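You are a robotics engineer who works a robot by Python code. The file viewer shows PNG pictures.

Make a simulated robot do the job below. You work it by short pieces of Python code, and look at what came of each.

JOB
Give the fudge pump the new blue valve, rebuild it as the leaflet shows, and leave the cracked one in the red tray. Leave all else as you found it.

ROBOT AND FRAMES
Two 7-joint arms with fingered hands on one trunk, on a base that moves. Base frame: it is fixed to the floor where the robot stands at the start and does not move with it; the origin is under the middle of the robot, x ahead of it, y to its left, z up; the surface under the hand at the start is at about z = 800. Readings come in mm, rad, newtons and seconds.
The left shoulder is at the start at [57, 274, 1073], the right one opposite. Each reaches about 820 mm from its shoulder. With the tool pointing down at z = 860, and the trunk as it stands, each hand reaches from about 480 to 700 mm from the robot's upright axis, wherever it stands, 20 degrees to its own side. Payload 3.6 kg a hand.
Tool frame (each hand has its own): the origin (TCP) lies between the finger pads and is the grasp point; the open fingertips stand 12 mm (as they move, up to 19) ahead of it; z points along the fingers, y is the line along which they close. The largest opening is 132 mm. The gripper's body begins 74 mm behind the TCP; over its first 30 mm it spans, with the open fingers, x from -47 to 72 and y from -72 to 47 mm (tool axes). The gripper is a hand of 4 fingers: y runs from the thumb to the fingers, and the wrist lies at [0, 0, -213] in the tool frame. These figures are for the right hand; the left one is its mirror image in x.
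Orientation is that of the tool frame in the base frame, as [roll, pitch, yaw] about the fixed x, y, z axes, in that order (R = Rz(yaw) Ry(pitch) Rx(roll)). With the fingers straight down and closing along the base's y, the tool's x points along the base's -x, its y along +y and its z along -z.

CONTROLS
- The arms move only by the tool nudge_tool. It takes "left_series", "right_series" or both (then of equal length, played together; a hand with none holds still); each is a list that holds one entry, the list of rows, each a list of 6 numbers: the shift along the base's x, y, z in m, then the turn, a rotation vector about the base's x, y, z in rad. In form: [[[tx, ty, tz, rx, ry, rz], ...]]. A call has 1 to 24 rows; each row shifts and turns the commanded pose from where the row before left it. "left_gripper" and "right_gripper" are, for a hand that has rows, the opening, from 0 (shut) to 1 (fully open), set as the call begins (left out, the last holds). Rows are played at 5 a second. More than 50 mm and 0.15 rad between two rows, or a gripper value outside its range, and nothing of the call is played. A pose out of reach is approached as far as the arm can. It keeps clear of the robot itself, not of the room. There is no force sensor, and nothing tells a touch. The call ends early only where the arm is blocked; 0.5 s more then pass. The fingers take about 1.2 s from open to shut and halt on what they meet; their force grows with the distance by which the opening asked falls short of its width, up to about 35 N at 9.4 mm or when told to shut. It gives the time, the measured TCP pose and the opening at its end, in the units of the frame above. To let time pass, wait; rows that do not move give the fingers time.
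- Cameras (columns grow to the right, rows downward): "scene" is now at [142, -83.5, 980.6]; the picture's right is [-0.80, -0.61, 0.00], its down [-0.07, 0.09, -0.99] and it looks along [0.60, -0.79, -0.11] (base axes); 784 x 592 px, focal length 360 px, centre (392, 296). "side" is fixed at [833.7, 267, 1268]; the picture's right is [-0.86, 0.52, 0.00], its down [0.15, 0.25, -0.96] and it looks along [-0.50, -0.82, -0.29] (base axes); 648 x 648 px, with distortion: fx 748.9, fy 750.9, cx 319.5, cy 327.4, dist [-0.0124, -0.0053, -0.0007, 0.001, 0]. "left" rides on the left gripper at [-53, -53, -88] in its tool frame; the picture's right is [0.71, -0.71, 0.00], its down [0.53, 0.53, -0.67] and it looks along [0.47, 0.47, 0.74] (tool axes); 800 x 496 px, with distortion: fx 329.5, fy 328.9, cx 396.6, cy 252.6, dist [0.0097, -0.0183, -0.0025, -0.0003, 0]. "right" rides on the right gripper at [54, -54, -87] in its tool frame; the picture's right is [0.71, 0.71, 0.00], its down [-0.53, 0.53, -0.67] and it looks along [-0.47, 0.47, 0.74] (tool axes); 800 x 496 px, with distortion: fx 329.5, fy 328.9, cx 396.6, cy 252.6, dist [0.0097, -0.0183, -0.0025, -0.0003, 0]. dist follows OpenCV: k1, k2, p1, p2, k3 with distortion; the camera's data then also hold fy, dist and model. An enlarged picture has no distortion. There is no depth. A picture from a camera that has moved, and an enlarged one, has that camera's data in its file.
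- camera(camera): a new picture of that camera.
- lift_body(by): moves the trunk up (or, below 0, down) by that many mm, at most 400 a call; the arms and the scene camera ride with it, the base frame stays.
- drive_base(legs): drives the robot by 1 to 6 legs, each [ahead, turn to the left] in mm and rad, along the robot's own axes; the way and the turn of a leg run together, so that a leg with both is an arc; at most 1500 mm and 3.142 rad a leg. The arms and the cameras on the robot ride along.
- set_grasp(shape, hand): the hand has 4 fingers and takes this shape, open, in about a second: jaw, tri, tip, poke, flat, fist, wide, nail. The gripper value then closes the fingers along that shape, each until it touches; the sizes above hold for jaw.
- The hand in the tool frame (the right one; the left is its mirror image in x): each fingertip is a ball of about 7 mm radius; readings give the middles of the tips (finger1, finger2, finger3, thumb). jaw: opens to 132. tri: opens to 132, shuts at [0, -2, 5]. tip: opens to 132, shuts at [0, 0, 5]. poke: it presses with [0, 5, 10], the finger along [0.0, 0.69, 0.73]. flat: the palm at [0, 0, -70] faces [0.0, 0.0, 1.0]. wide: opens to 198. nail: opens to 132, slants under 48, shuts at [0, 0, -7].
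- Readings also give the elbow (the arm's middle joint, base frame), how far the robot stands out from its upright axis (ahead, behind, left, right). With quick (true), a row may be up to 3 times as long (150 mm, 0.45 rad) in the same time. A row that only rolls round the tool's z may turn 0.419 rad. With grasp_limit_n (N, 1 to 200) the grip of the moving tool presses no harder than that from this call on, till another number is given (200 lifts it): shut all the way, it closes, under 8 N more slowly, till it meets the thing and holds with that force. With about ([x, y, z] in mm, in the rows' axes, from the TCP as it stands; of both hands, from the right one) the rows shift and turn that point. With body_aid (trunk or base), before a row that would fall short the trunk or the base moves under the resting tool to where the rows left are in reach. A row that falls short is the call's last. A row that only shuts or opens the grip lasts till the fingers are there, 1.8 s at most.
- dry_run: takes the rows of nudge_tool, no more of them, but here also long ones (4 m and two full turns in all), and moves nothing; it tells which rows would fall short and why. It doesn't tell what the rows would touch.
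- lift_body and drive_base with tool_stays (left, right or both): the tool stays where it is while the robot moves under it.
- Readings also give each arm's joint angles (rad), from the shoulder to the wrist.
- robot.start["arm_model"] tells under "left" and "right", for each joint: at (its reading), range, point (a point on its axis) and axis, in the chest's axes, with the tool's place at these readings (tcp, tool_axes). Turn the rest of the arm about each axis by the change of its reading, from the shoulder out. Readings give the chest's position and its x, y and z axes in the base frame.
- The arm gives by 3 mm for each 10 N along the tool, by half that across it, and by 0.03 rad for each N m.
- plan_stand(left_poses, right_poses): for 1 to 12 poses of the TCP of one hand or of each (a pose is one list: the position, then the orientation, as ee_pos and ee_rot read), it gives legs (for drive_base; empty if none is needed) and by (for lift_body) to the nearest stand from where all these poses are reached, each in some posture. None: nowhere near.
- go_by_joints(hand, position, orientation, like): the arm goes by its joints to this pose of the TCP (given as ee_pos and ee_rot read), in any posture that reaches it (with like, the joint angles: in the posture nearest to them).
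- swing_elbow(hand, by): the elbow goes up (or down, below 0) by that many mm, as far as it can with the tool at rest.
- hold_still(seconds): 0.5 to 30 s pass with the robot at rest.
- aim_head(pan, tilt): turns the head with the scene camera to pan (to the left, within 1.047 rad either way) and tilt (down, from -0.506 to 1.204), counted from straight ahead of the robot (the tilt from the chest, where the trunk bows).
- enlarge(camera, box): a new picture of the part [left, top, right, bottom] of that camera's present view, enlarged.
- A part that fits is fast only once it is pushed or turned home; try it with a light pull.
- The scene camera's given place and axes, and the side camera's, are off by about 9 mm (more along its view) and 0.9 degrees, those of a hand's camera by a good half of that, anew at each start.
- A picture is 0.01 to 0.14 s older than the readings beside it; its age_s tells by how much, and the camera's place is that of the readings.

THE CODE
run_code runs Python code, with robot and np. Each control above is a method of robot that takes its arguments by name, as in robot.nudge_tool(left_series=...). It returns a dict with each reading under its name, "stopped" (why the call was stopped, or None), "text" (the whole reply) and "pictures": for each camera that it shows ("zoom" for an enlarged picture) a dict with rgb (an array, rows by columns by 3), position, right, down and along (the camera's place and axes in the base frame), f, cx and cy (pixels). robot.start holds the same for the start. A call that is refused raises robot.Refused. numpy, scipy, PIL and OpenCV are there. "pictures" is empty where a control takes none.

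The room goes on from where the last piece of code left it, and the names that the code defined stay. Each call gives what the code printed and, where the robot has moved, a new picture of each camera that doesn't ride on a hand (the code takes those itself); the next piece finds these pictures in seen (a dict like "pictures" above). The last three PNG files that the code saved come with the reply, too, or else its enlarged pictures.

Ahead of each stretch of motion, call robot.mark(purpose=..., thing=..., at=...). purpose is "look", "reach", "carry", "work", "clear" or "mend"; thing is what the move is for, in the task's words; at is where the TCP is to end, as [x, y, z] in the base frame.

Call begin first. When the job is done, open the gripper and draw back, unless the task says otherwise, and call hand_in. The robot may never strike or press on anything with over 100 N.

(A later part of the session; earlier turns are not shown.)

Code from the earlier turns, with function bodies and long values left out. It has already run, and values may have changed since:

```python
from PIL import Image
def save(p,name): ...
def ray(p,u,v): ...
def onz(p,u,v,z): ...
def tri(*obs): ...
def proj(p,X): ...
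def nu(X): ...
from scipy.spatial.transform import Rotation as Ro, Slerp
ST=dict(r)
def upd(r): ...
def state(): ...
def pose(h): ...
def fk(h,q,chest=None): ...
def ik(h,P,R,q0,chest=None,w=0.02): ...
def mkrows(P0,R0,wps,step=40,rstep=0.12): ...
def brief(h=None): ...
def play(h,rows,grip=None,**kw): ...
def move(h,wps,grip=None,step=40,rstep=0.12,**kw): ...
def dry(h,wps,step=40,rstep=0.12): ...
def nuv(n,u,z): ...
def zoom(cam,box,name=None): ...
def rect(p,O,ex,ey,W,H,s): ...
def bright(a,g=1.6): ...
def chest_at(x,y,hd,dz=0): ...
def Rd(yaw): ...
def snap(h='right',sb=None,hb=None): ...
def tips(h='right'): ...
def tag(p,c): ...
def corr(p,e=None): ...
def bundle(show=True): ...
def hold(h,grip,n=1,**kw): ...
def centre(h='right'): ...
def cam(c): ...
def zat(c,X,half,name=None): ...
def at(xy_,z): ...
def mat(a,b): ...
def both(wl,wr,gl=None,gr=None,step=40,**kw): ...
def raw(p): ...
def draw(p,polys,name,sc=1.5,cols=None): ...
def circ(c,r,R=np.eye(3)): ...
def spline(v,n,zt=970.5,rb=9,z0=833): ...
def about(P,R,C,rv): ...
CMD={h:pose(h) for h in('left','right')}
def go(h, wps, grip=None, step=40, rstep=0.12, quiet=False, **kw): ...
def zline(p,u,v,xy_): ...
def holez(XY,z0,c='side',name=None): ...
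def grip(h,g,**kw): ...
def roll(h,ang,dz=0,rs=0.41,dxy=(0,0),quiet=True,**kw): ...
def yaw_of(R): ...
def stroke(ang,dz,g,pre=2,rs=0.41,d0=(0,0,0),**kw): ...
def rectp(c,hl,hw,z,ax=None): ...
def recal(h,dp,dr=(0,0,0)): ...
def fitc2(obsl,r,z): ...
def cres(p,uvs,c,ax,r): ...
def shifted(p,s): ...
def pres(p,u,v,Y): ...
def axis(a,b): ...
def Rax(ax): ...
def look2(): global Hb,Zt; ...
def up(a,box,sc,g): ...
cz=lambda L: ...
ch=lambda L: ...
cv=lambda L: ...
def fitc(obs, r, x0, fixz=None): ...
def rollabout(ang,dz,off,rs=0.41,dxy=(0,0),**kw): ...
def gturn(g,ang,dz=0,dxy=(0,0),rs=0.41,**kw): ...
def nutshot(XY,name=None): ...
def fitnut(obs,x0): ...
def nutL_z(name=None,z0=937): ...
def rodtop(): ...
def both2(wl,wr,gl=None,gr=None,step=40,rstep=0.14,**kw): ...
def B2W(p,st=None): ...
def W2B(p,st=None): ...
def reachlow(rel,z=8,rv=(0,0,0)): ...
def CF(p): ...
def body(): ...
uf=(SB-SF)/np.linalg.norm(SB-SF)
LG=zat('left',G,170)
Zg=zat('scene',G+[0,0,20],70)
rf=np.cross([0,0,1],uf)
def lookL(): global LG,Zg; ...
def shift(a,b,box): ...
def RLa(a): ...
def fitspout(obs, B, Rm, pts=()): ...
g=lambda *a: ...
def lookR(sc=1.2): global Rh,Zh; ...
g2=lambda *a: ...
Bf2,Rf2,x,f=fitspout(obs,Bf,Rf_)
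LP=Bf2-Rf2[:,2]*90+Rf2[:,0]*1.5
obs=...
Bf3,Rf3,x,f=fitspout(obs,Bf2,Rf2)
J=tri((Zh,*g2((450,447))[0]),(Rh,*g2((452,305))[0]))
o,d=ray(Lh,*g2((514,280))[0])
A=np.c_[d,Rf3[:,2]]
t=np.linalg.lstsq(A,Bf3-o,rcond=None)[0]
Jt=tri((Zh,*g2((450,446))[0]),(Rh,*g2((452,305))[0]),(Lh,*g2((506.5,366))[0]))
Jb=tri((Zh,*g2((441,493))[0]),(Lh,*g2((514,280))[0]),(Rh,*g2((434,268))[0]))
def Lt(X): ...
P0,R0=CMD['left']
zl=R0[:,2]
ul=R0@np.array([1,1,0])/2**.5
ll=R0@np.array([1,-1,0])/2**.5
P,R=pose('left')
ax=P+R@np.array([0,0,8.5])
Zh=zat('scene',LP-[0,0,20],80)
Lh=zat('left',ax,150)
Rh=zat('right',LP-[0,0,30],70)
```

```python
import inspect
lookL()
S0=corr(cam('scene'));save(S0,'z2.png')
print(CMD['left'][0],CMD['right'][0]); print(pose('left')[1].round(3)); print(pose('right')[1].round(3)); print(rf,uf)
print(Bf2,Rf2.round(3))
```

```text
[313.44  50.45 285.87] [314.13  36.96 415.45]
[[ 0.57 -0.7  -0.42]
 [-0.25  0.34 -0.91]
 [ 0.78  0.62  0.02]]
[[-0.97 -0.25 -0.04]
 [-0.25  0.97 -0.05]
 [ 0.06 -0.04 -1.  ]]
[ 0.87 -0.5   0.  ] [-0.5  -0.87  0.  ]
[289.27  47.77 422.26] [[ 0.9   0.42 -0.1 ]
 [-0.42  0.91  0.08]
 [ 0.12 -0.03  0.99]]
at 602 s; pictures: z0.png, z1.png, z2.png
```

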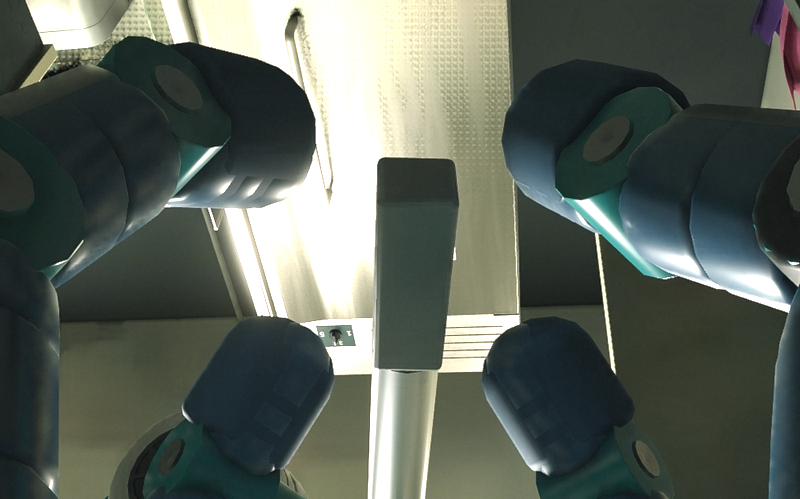

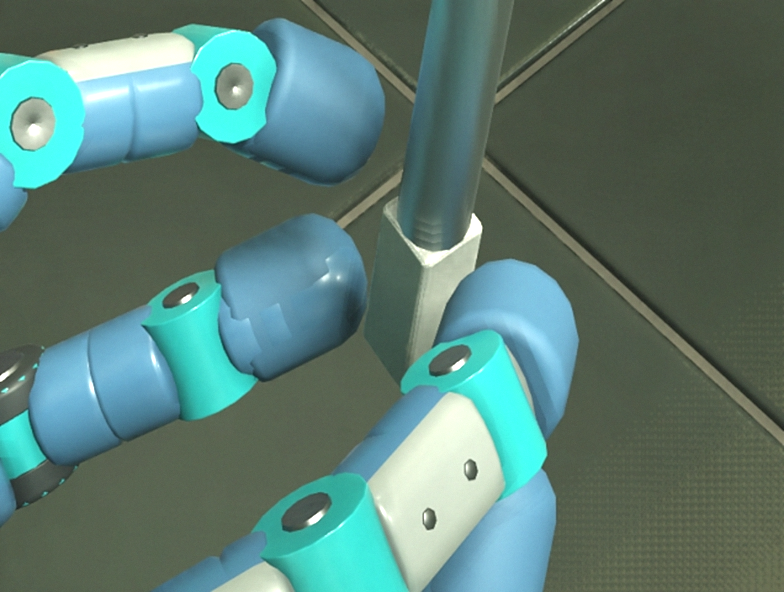

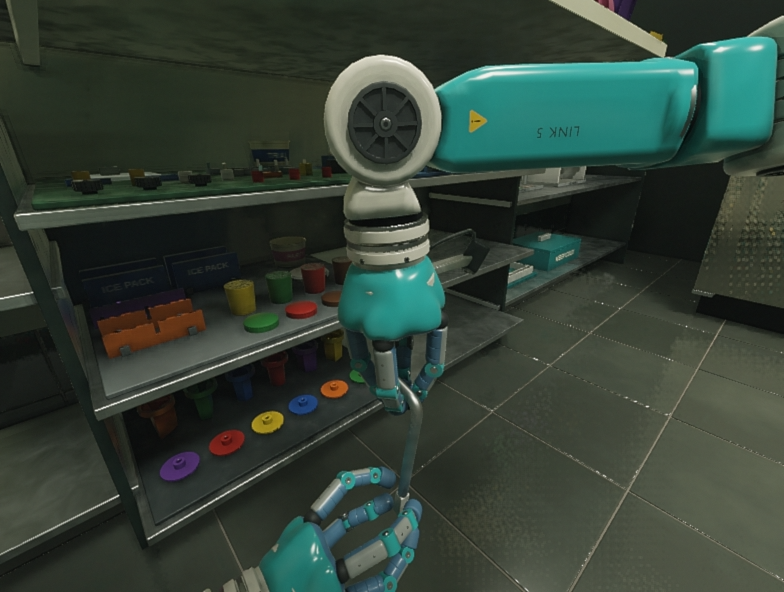

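```python
robot.mark(purpose="mend",thing="spout",at=[313,50,285])
r=hold('left',0,grasp_limit_n=10)
lookL()
S0=corr(cam('scene'));Zs=zat('scene',np.array([300,45,350.]),110);Image.fromarray(bright(np.asarray(Zs['rgb']),1.8)).save('z2.png')
```

```text
left pos [312.9, 48.9, 284.4] rot [1.533, -0.901, -0.41] open 17.1 q [0.663, 0.524, -1.162, 1.496, -2.185, -0.553, 1.712]
 tips [[-14.5, 0.5, 5.6], [0.4, 16.0, 5.3], [13.6, 0.1, 5.4], [-0.5, -16.1, 4.8]] centre [312.7  49.  284. ]
at 603 s; pictures: scene, side, z0.png, z1.png, z2.png
```

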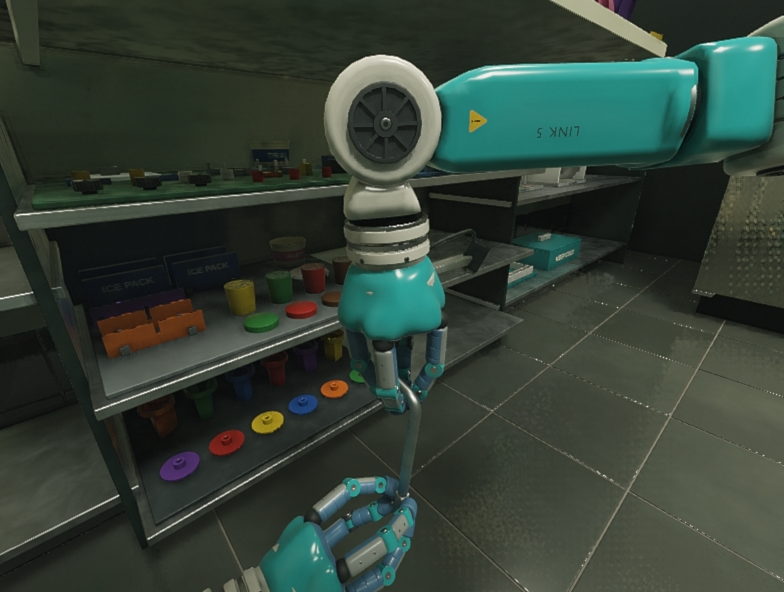

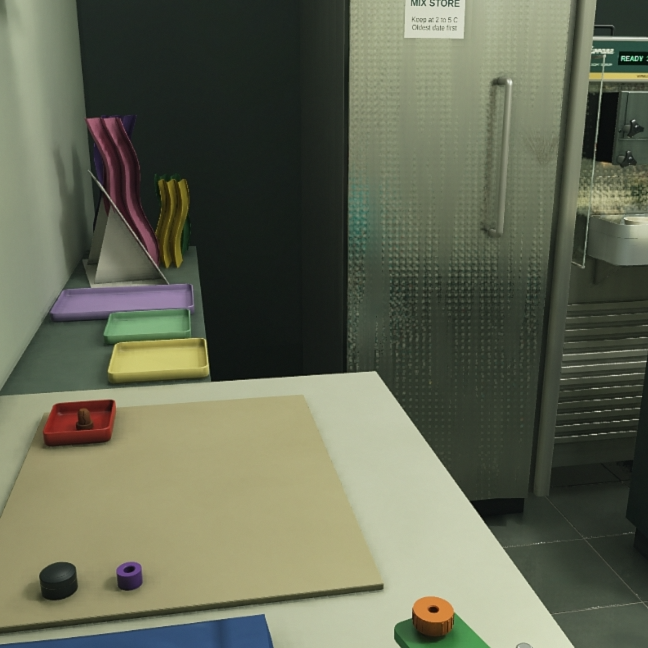

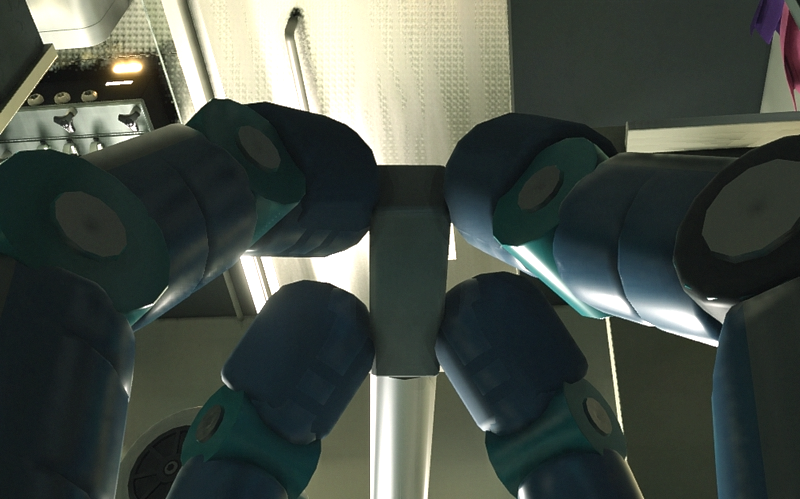

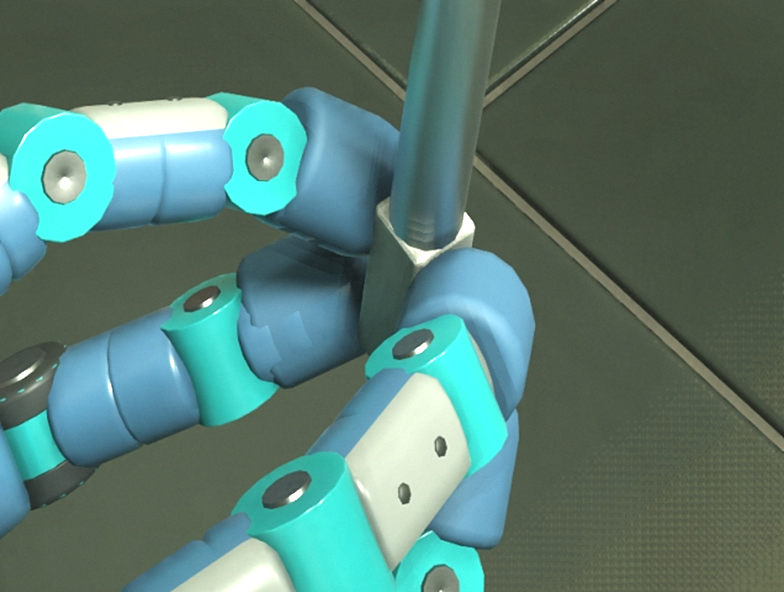

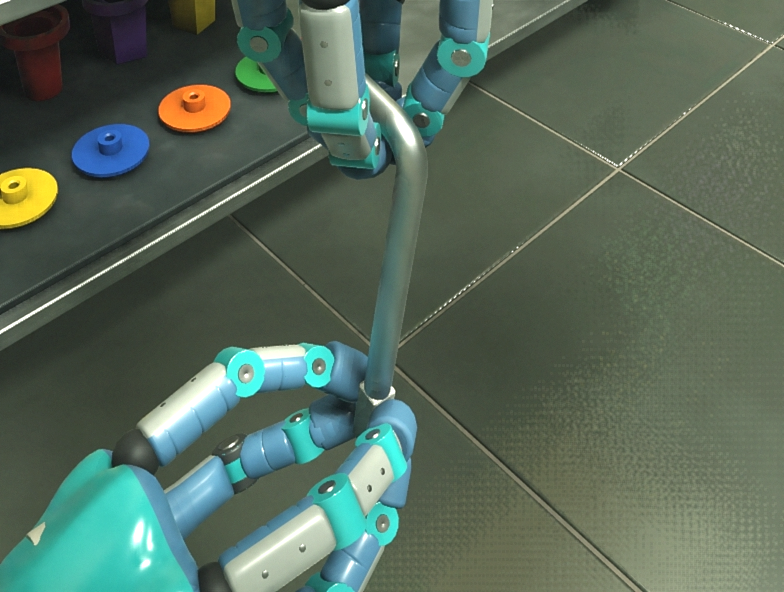

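```python
r=hold('left',0,grasp_limit_n=15)
La=corr(cam('left'));Ra=corr(cam('right'))
Zs=zat('scene',np.array([300,45,360.]),100)
for p,n in((La,'z0.png'),(Ra,'z1.png'),(Zs,'z2.png')):
    q=dict(p);q['rgb']=bright(np.asarray(p['rgb']),1.7)
    draw(q,[[Bf2,Bf2-Rf2[:,2]*150],[Bf2,Bf2+Rf2[:,0]*61]],n,1.2)
```

```text
left pos [312.8, 48.9, 284.3] rot [1.534, -0.9, -0.411] open 14.7 q [0.663, 0.524, -1.162, 1.497, -2.185, -0.552, 1.71]
 tips [[-12.0, 0.0, 4.4], [0.7, 13.2, 3.3], [12.5, 0.7, 3.3], [0.0, -11.9, 5.1]] centre [312.5  49.1 284.9]
at 604 s; pictures: scene, side, z0.png, z1.png, z2.png
```

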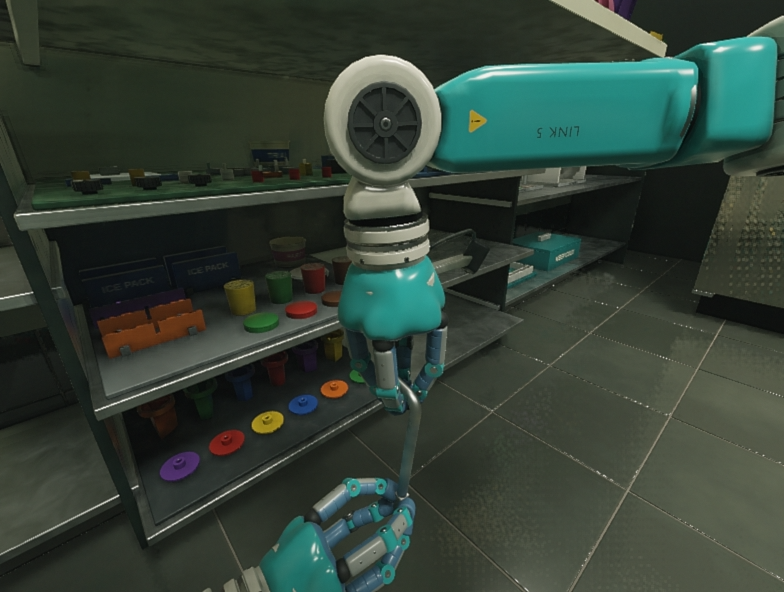

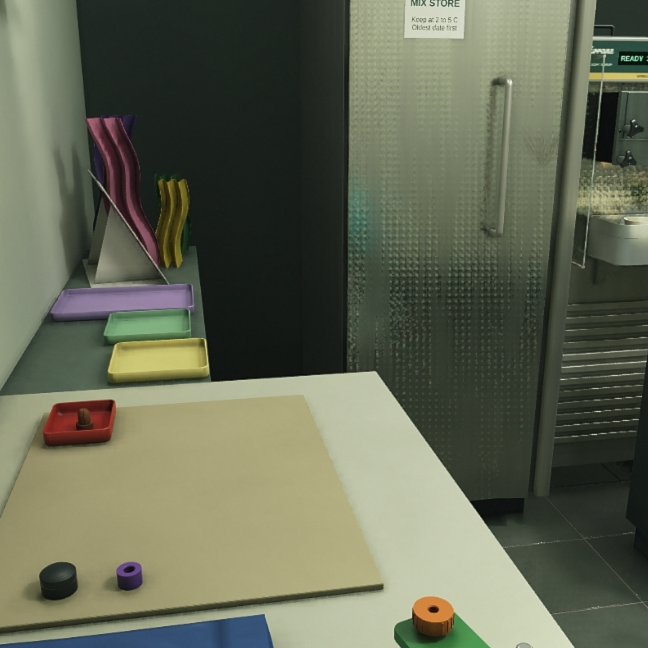

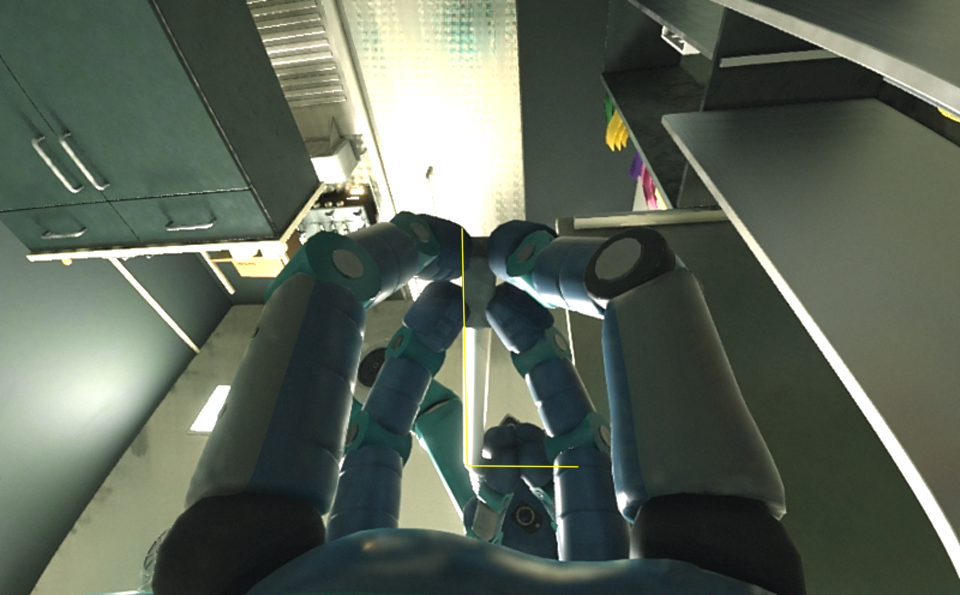

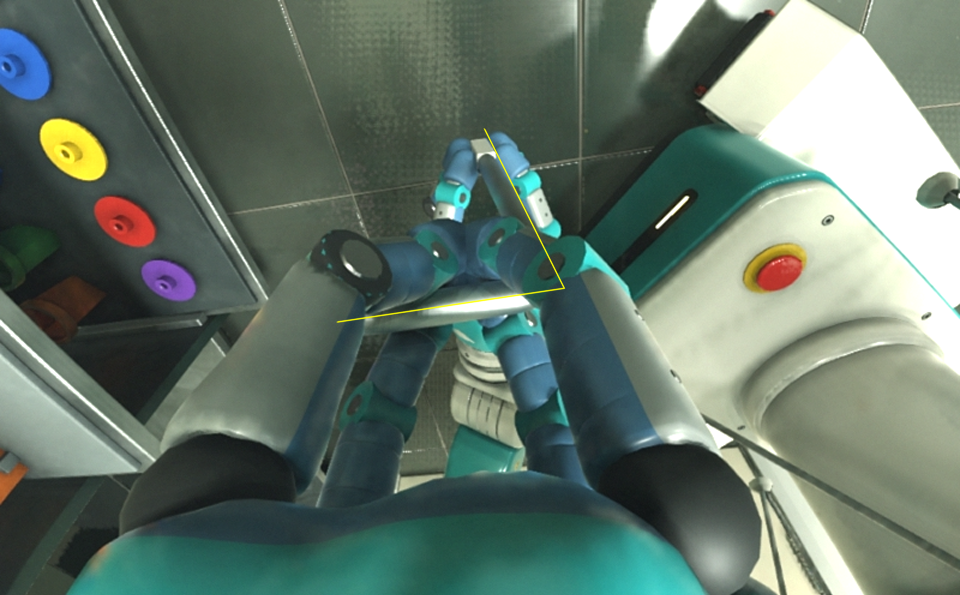

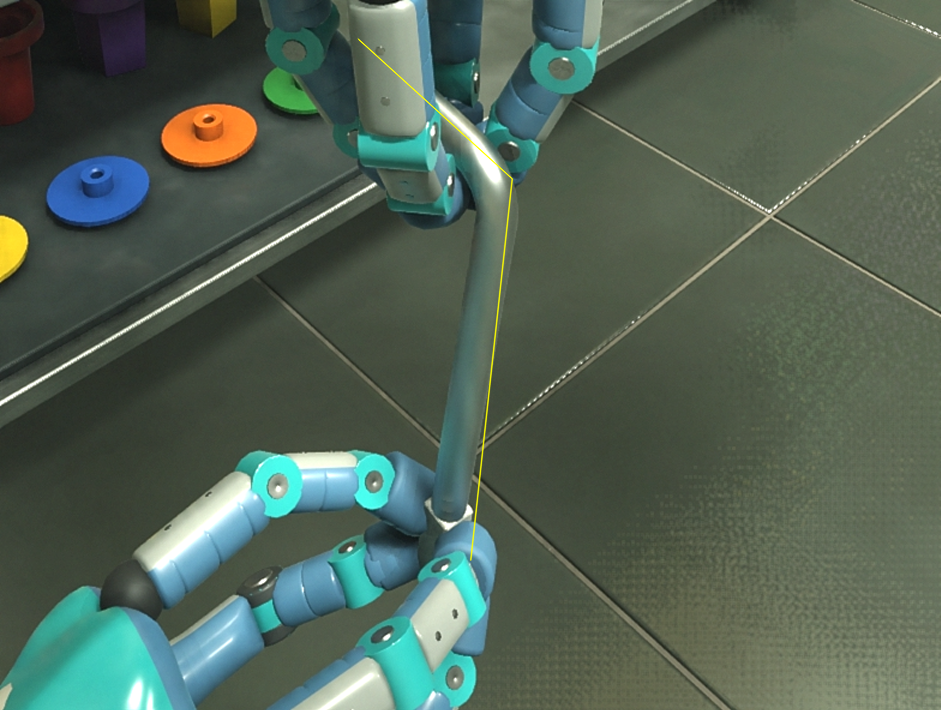

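```python
lookL()
r=upd(robot.camera(camera='left'));print(ST['left_fingertips'],ST['left_opening'])
Lz=zat('left',np.array([300,45,400.]),100);Image.fromarray(bright(np.asarray(Lz['rgb']),1.3)).save('z2.png')
```

```text
[[-12.0, 0.0, 4.4], [0.7, 13.2, 3.3], [12.5, 0.7, 3.3], [0.0, -11.9, 5.1]] 14.7
at 604 s; pictures: z0.png, z1.png, z2.png
```

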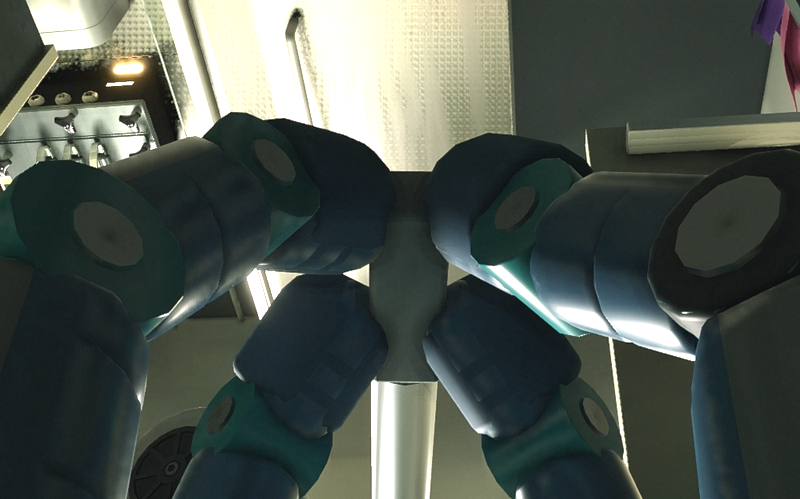

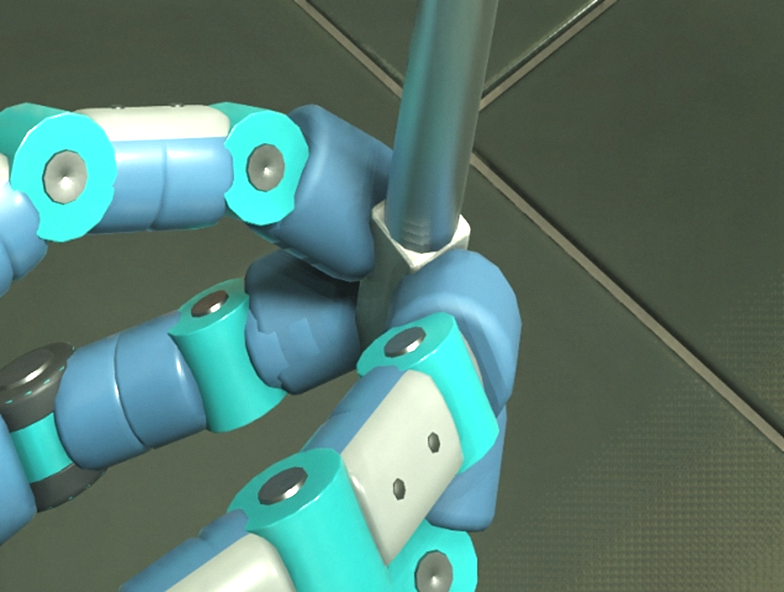

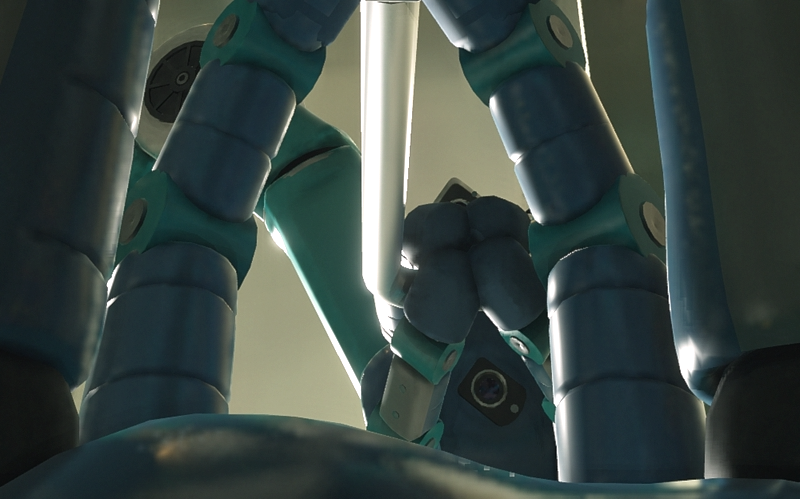

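```python
LG0=LG;Zg0=Zg
r=upd(robot.hold_still(seconds=3))
lookL();print(ST['left_fingertips'],ST['left_opening'])
a=np.asarray(LG0['rgb']).astype(float);b=np.asarray(LG['rgb']).astype(float)
Image.fromarray(np.clip(np.abs(a-b)*4,0,255).astype('uint8')).save('z2.png')
```

```text
[[-12.0, 0.0, 4.4], [0.4, 13.3, 5.5], [12.5, 0.7, 3.3], [-0.3, -12.8, 4.4]] 14.6
at 607 s; pictures: scene, side, z0.png, z1.png, z2.png
```

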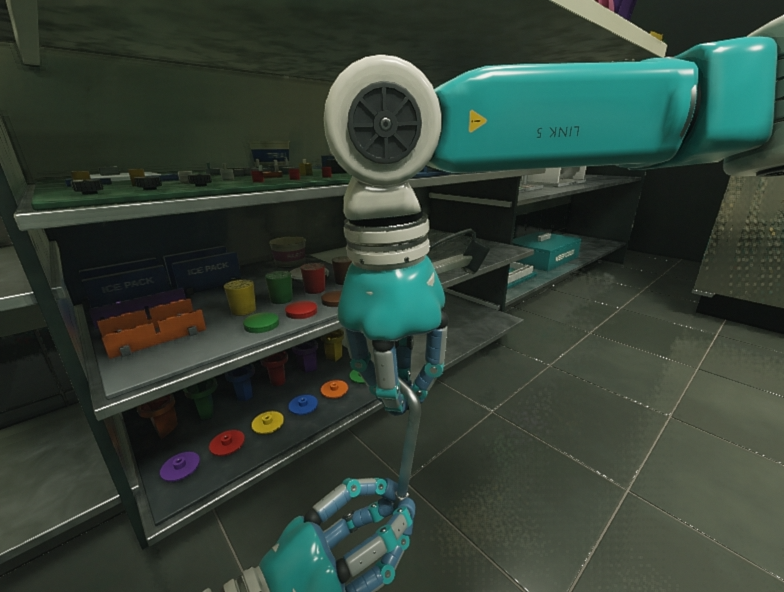

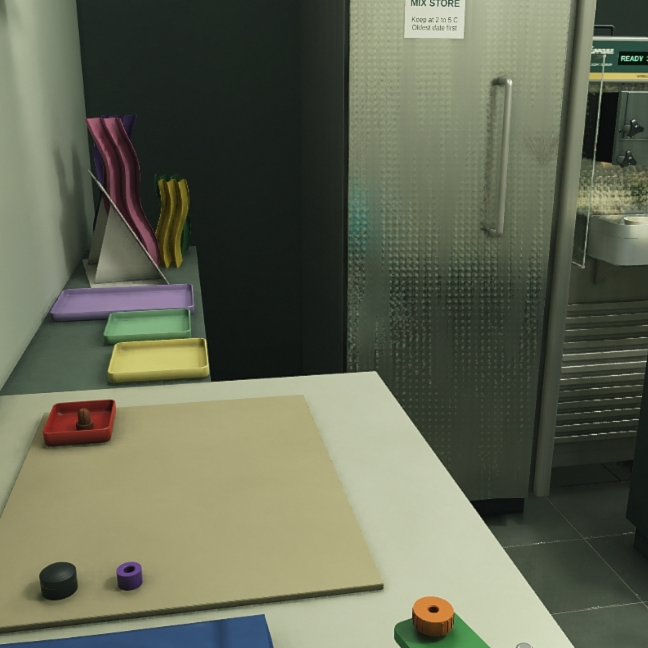

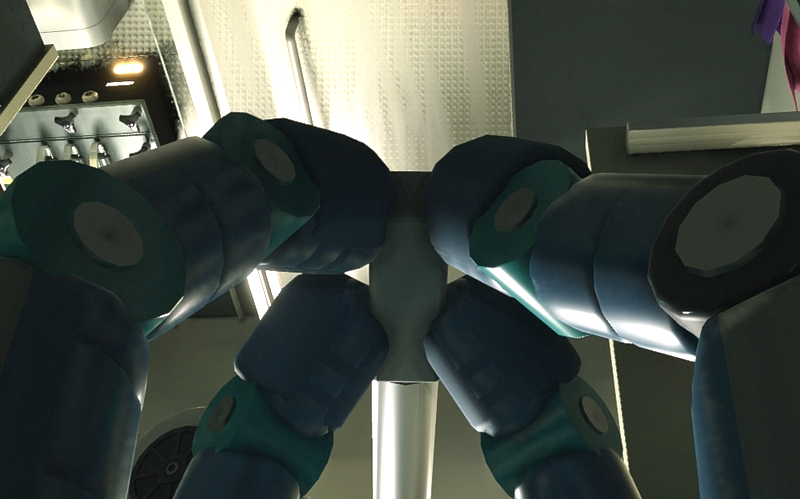

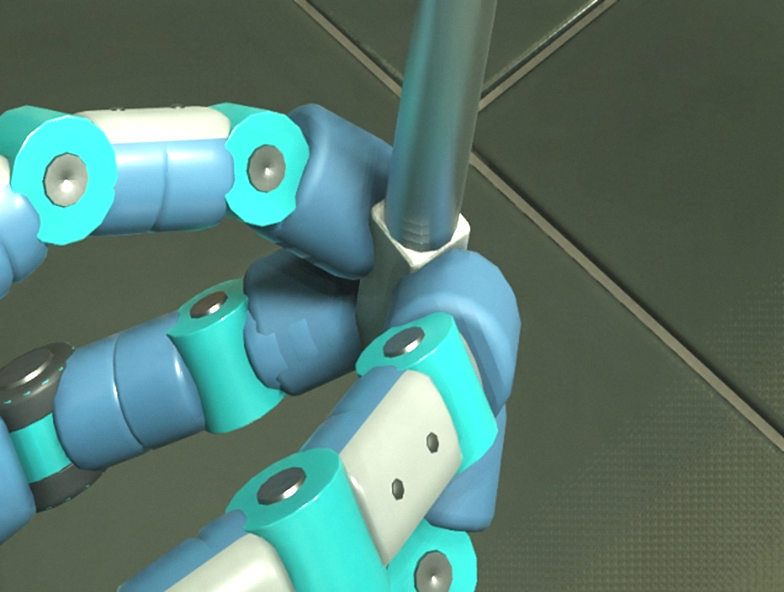

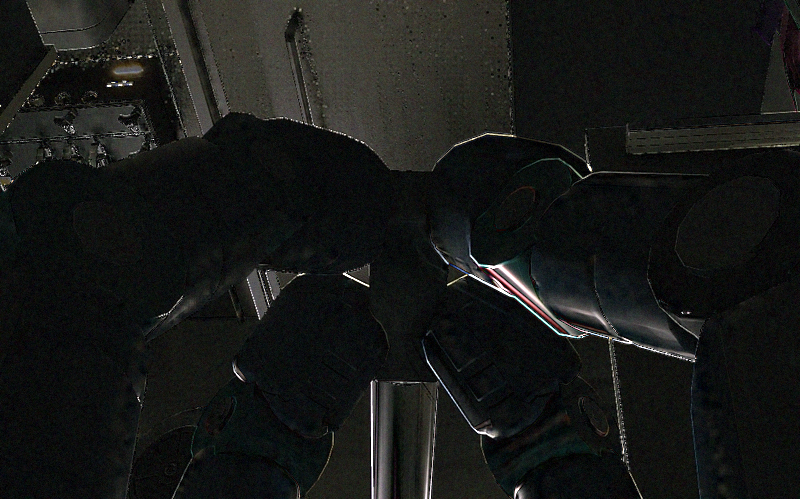

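```python
Zs=zat('scene',np.array([298,45,365.]),75)
Rz=zat('right',np.array([305,42,405.]),130)
Lz=zat('left',np.array([300,45,350.]),130)
for p,n in((Lz,'z0.png'),(Rz,'z1.png'),(Zs,'z2.png')):
    q=dict(p);q['rgb']=bright(np.asarray(p['rgb']),1.6)
    draw(q,[],n,1.2)
```

```text
at 607 s; pictures: z0.png, z1.png, z2.png
```

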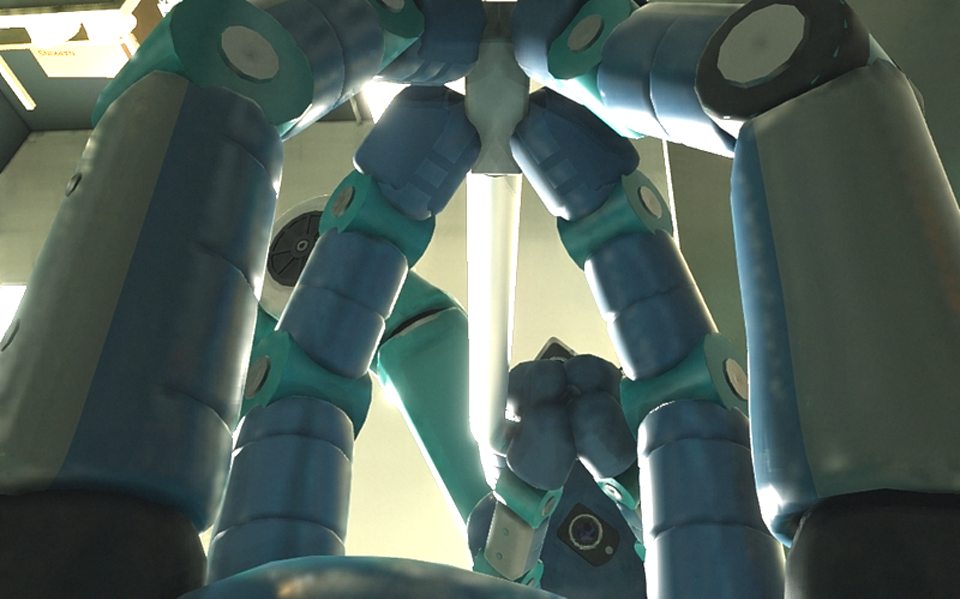

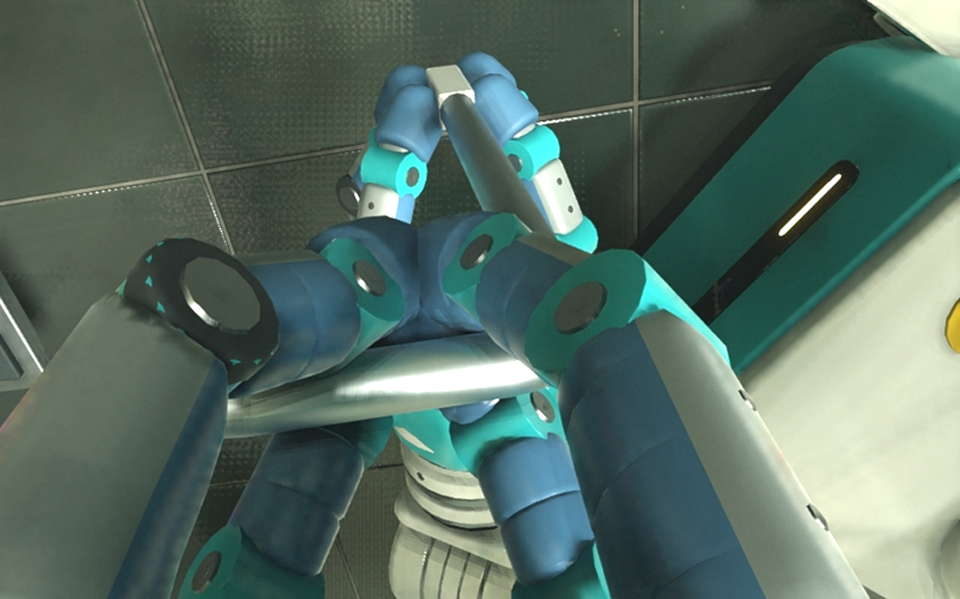

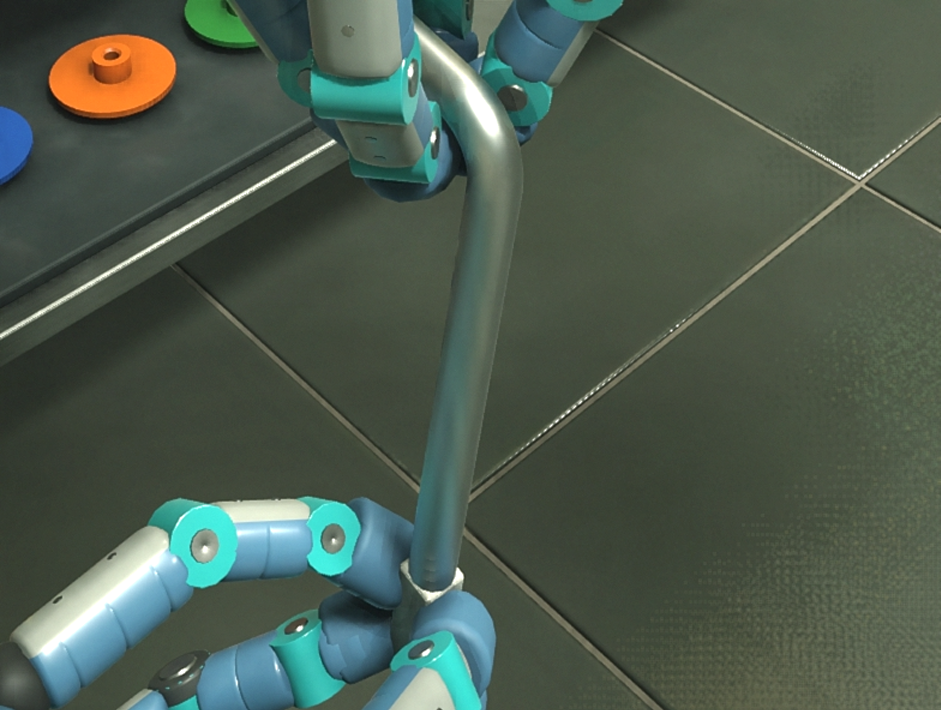

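```python
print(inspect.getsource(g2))
obs=[(Zs,'leg',g2([(493,200),(469,350),(443,500)])),(Zs,'run',g2([(425,55),(450,80)])),
     (Rz,'leg',g2([(458,110),(511,213)])),(Rz,'run',g2([(380,382),(480,367),(320,396)])),
     (Lz,'leg',g2([(494,180),(490,350),(489,420)]))]
Bf4,Rf4,x,res=fitspout(obs,Bf2,Rf2)
print(Bf4,Rf4.round(3),x,res)
P,R=pose('right');print('corner in right tool',R.T@(Bf4-P), 'leg dir',R.T@(-Rf4[:,2]),'run',R.T@Rf4[:,0])
for L in (120,130,135,140,150):print(L,Lt(Bf4-Rf4[:,2]*L))
for p,n in((Lz,'z0.png'),(Rz,'z1.png'),(Zs,'z2.png')):
    q=dict(p);q['rgb']=bright(np.asarray(p['rgb']),1.6)
    draw(q,[[Bf4,Bf4-Rf4[:,2]*125],[Bf4,Bf4+Rf4[:,0]*61],[Bf4-Rf4[:,2]*150]],n,1.2)
```

```text
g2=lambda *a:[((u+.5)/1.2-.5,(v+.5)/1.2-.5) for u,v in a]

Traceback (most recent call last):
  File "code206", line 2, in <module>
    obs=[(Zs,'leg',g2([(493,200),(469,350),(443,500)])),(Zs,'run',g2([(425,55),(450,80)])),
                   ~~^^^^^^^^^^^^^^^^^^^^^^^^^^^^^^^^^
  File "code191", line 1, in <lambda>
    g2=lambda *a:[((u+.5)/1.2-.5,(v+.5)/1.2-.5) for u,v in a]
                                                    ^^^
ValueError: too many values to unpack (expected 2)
at 607 s; pictures: none, as the robot has not moved
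```

```python
obs=[(Zs,'leg',g2((493,200),(469,350),(443,500))),(Zs,'run',g2((425,55),(450,80))),
     (Rz,'leg',g2((458,110),(511,213))),(Rz,'run',g2((380,382),(480,367),(320,396))),
     (Lz,'leg',g2((494,180),(490,350),(489,420)))]
Bf4,Rf4,x,res=fitspout(obs,Bf2,Rf2)
print(Bf4,Rf4.round(3),x,res)
P,R=pose('right');print('corner in right tool',R.T@(Bf4-P), 'leg dir',R.T@(-Rf4[:,2]),'run',R.T@Rf4[:,0])
for L in (120,130,135,140,150):print(L,Lt(Bf4-Rf4[:,2]*L))
for p,n in((Lz,'z0.png'),(Rz,'z1.png'),(Zs,'z2.png')):
    q=dict(p);q['rgb']=bright(np.asarray(p['rgb']),1.6)
    draw(q,[[Bf4,Bf4-Rf4[:,2]*125],[Bf4,Bf4+Rf4[:,0]*61],[Bf4-Rf4[:,2]*150]],n,1.2)
```

```text
[292.4   46.   421.87] [[ 0.91  0.39 -0.12]
 [-0.38  0.92  0.04]
 [ 0.13  0.01  0.99]] [ 3.14 -1.78 -0.39  2.99 -2.75  4.26] [-1.2 -0.8  1.2  0.8 -1.4  0.7  0.8  1.6 -1.5 -0.6  0.1  0.8  1.7]
corner in right tool [19.65 13.67 -6.07] leg dir [-0.17 -0.03  0.99] run [-0.78 -0.61 -0.15]
120 [18.4  0.7  9.9]
130 [8.4 0.8 9.5]
135 [3.5 0.9 9.3]
140 [-1.5  1.   9.1]
150 [-11.5   1.2   8.7]
at 607 s; pictures: z0.png, z1.png, z2.png
```

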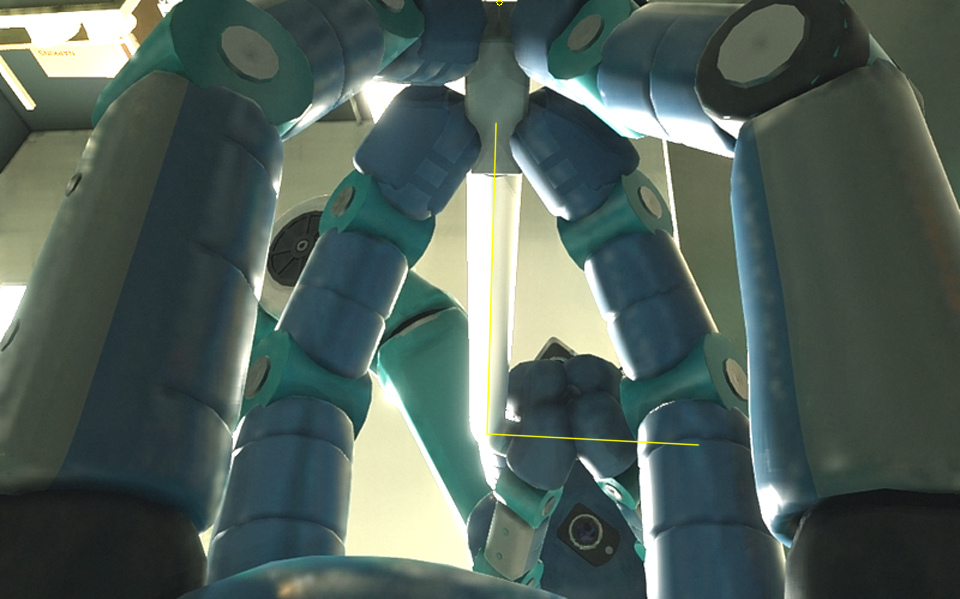

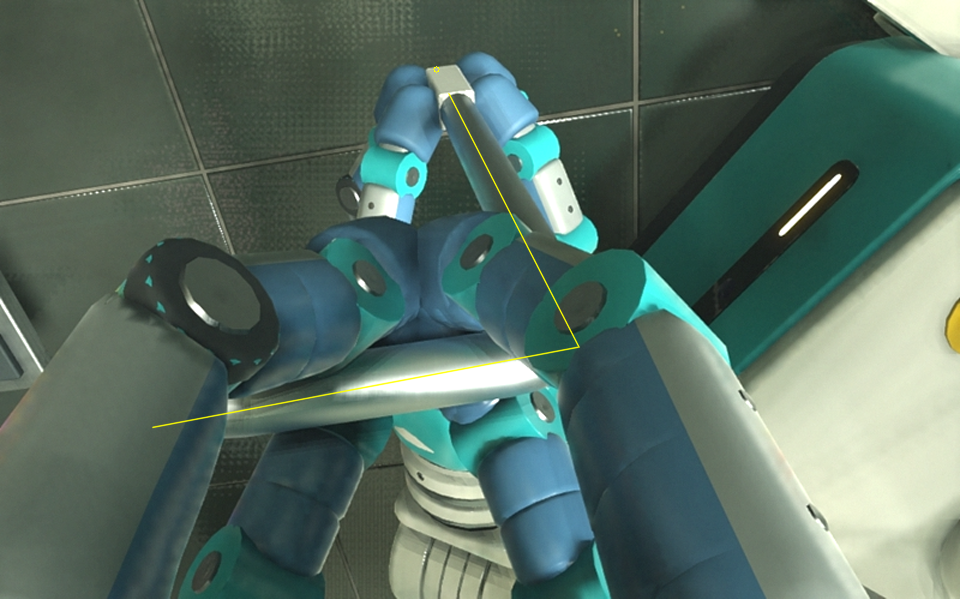

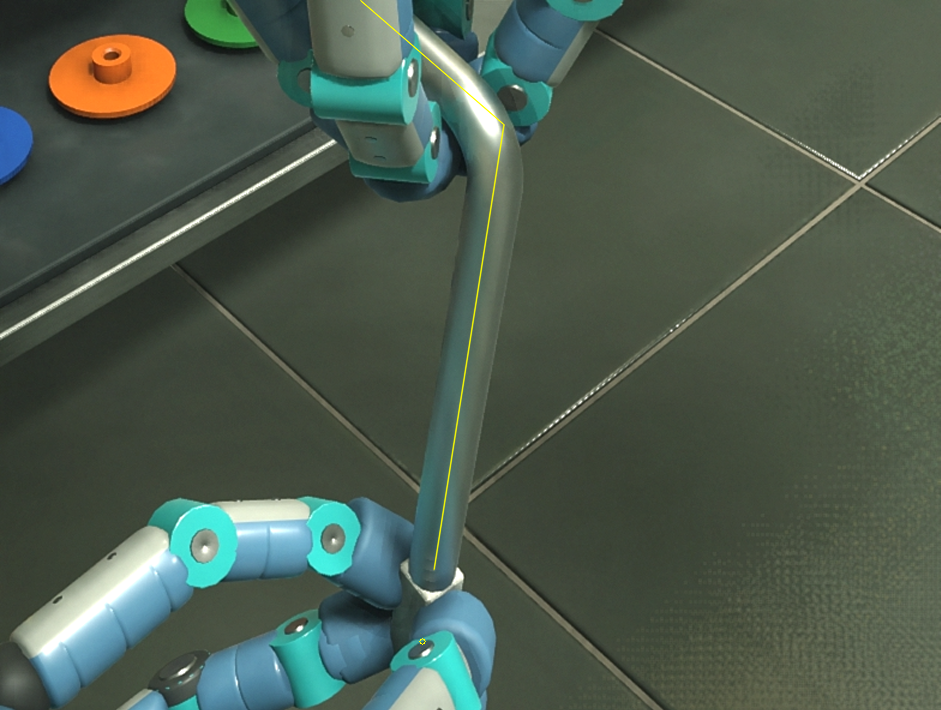

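```python
u4=Rf4[:,2];r4=Rf4[:,0];z4=-u4;s4=np.cross(z4,r4)
RC=np.c_[(-r4+s4)/2**.5,(-r4-s4)/2**.5,z4]
PC=Bf4-u4*15
P,R=pose('right')
print(PC,np.linalg.det(RC),Ro.from_matrix(RC@R.T).as_rotvec(),P-CMD['right'][0])
robot.mark(purpose="mend",thing="spout",at=[float(v) for v in PC])
rows=[[0.]*6]*2+mkrows(*CMD['right'],[(PC,RC)],step=8,rstep=0.06)
r=play('right',rows,0.32,grasp_limit_n=15);CMD['right']=(PC,RC)
P,R=pose('right');print(P,P-PC,Ro.from_matrix(R@RC.T).as_rotvec(),ST['right_fingertips'],ST['left_fingertips'])
Zs=zat('scene',np.array([298,45,385.]),60)
Rz=zat('right',P+R@np.array([0,0,15.]),130)
for p,n in((Rz,'z1.png'),(Zs,'z2.png')):
    q=dict(p);q['rgb']=bright(np.asarray(p['rgb']),1.6)
    draw(q,[[Bf4,Bf4-Rf4[:,2]*125],[Bf4,Bf4+Rf4[:,0]*61],[P+R@np.array([0,0,5.])]],n,1.2)
```

```text
[294.28  45.38 407.  ] 0.9999999999999992 [ 0.01 -0.16  0.14] [ 0.47  0.44 -0.15]
[294.6  46.1 406.1] [ 0.32  0.72 -0.9 ] [0. 0. 0.] [[27.8, 0.0, 4.7], [0.7, 27.8, 6.3], [-28.1, -0.3, 5.1], [0.3, -28.7, 5.3]] [[-12.0, 0.0, 4.4], [-0.1, 13.5, 4.1], [13.5, 0.3, 5.3], [-0.3, -12.8, 4.4]]
at 609 s; pictures: scene, side, z1.png, z2.png
```

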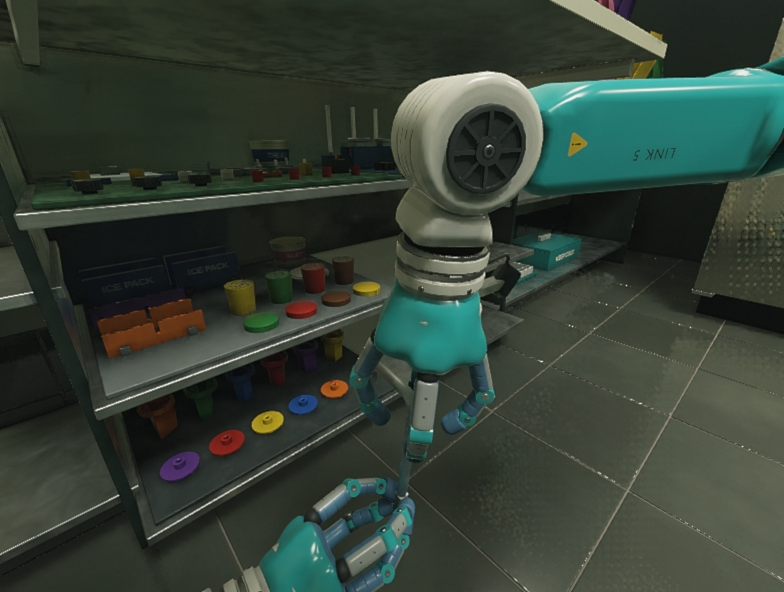

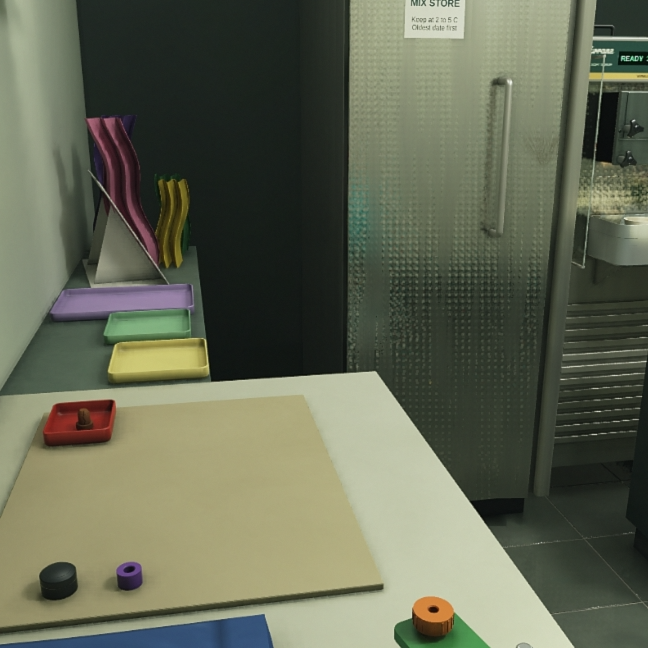

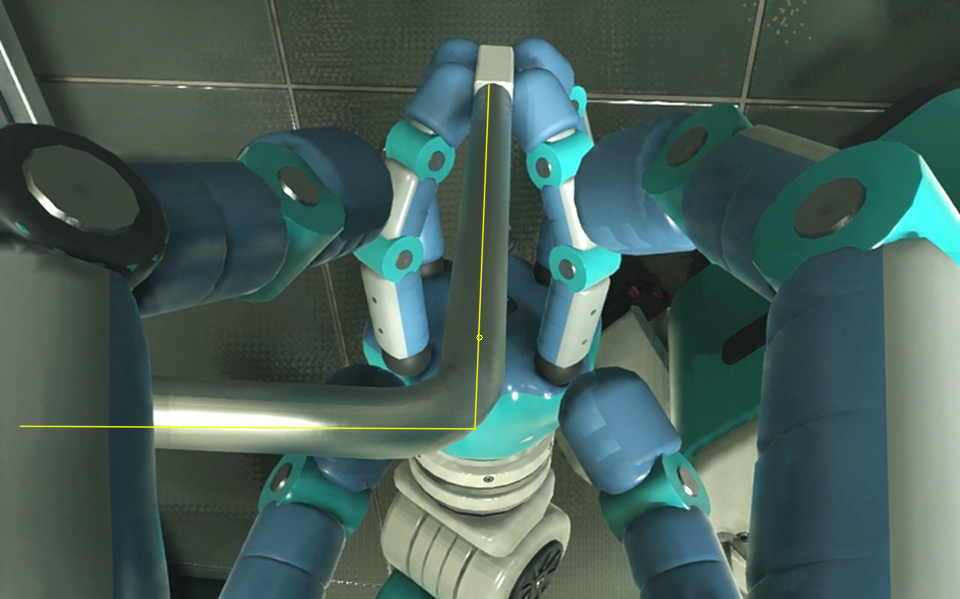

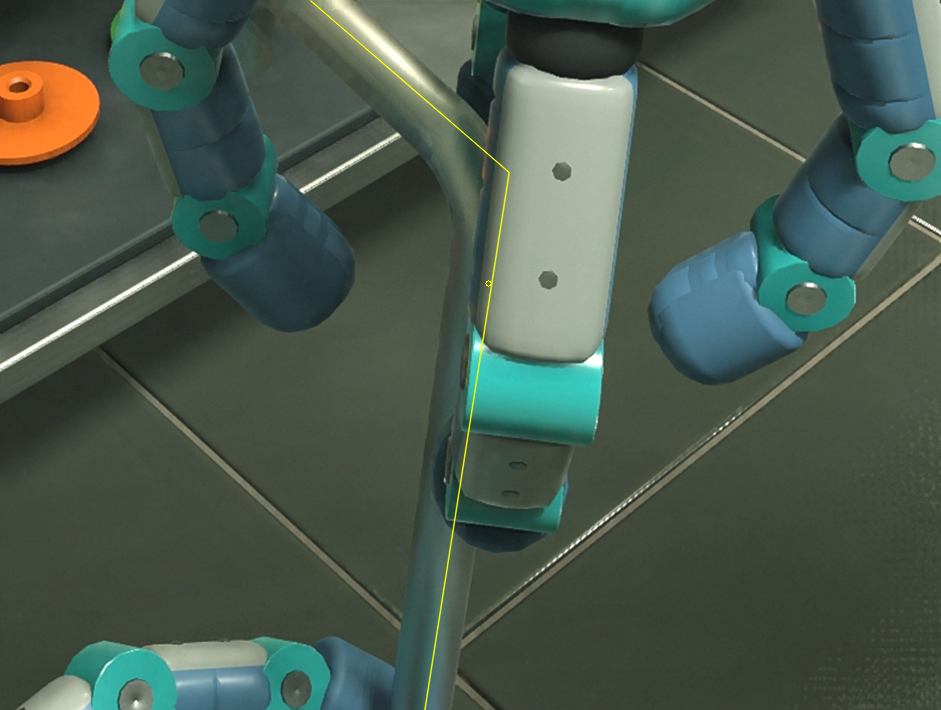

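```python
P,R=pose('right');ft=np.array(ST['right_fingertips'])
Lz=zat('left',P,50)
PL,RL=pose('left');fl=np.array(ST['left_fingertips'])
def ball(p,X,rad=7):
    d=X-p['position'];d/=np.linalg.norm(d);a=np.cross(d,[0,0,1.]);a/=np.linalg.norm(a);b=np.cross(d,a)
    return [X+rad*(np.cos(t)*a+np.sin(t)*b) for t in np.linspace(0,2*np.pi,25)]
for p,n in((Lz,'z0.png'),(Rz,'z1.png'),(Zs,'z2.png')):
    q=dict(p);q['rgb']=bright(np.asarray(p['rgb']),1.6)
    draw(q,[ball(p,P+R@t) for t in ft]+[[P+R@np.array([0,0,-15.]),P+R@np.array([0,0,60.])]],n,1.2)
```

```text
at 609 s; pictures: z0.png, z1.png, z2.png
```

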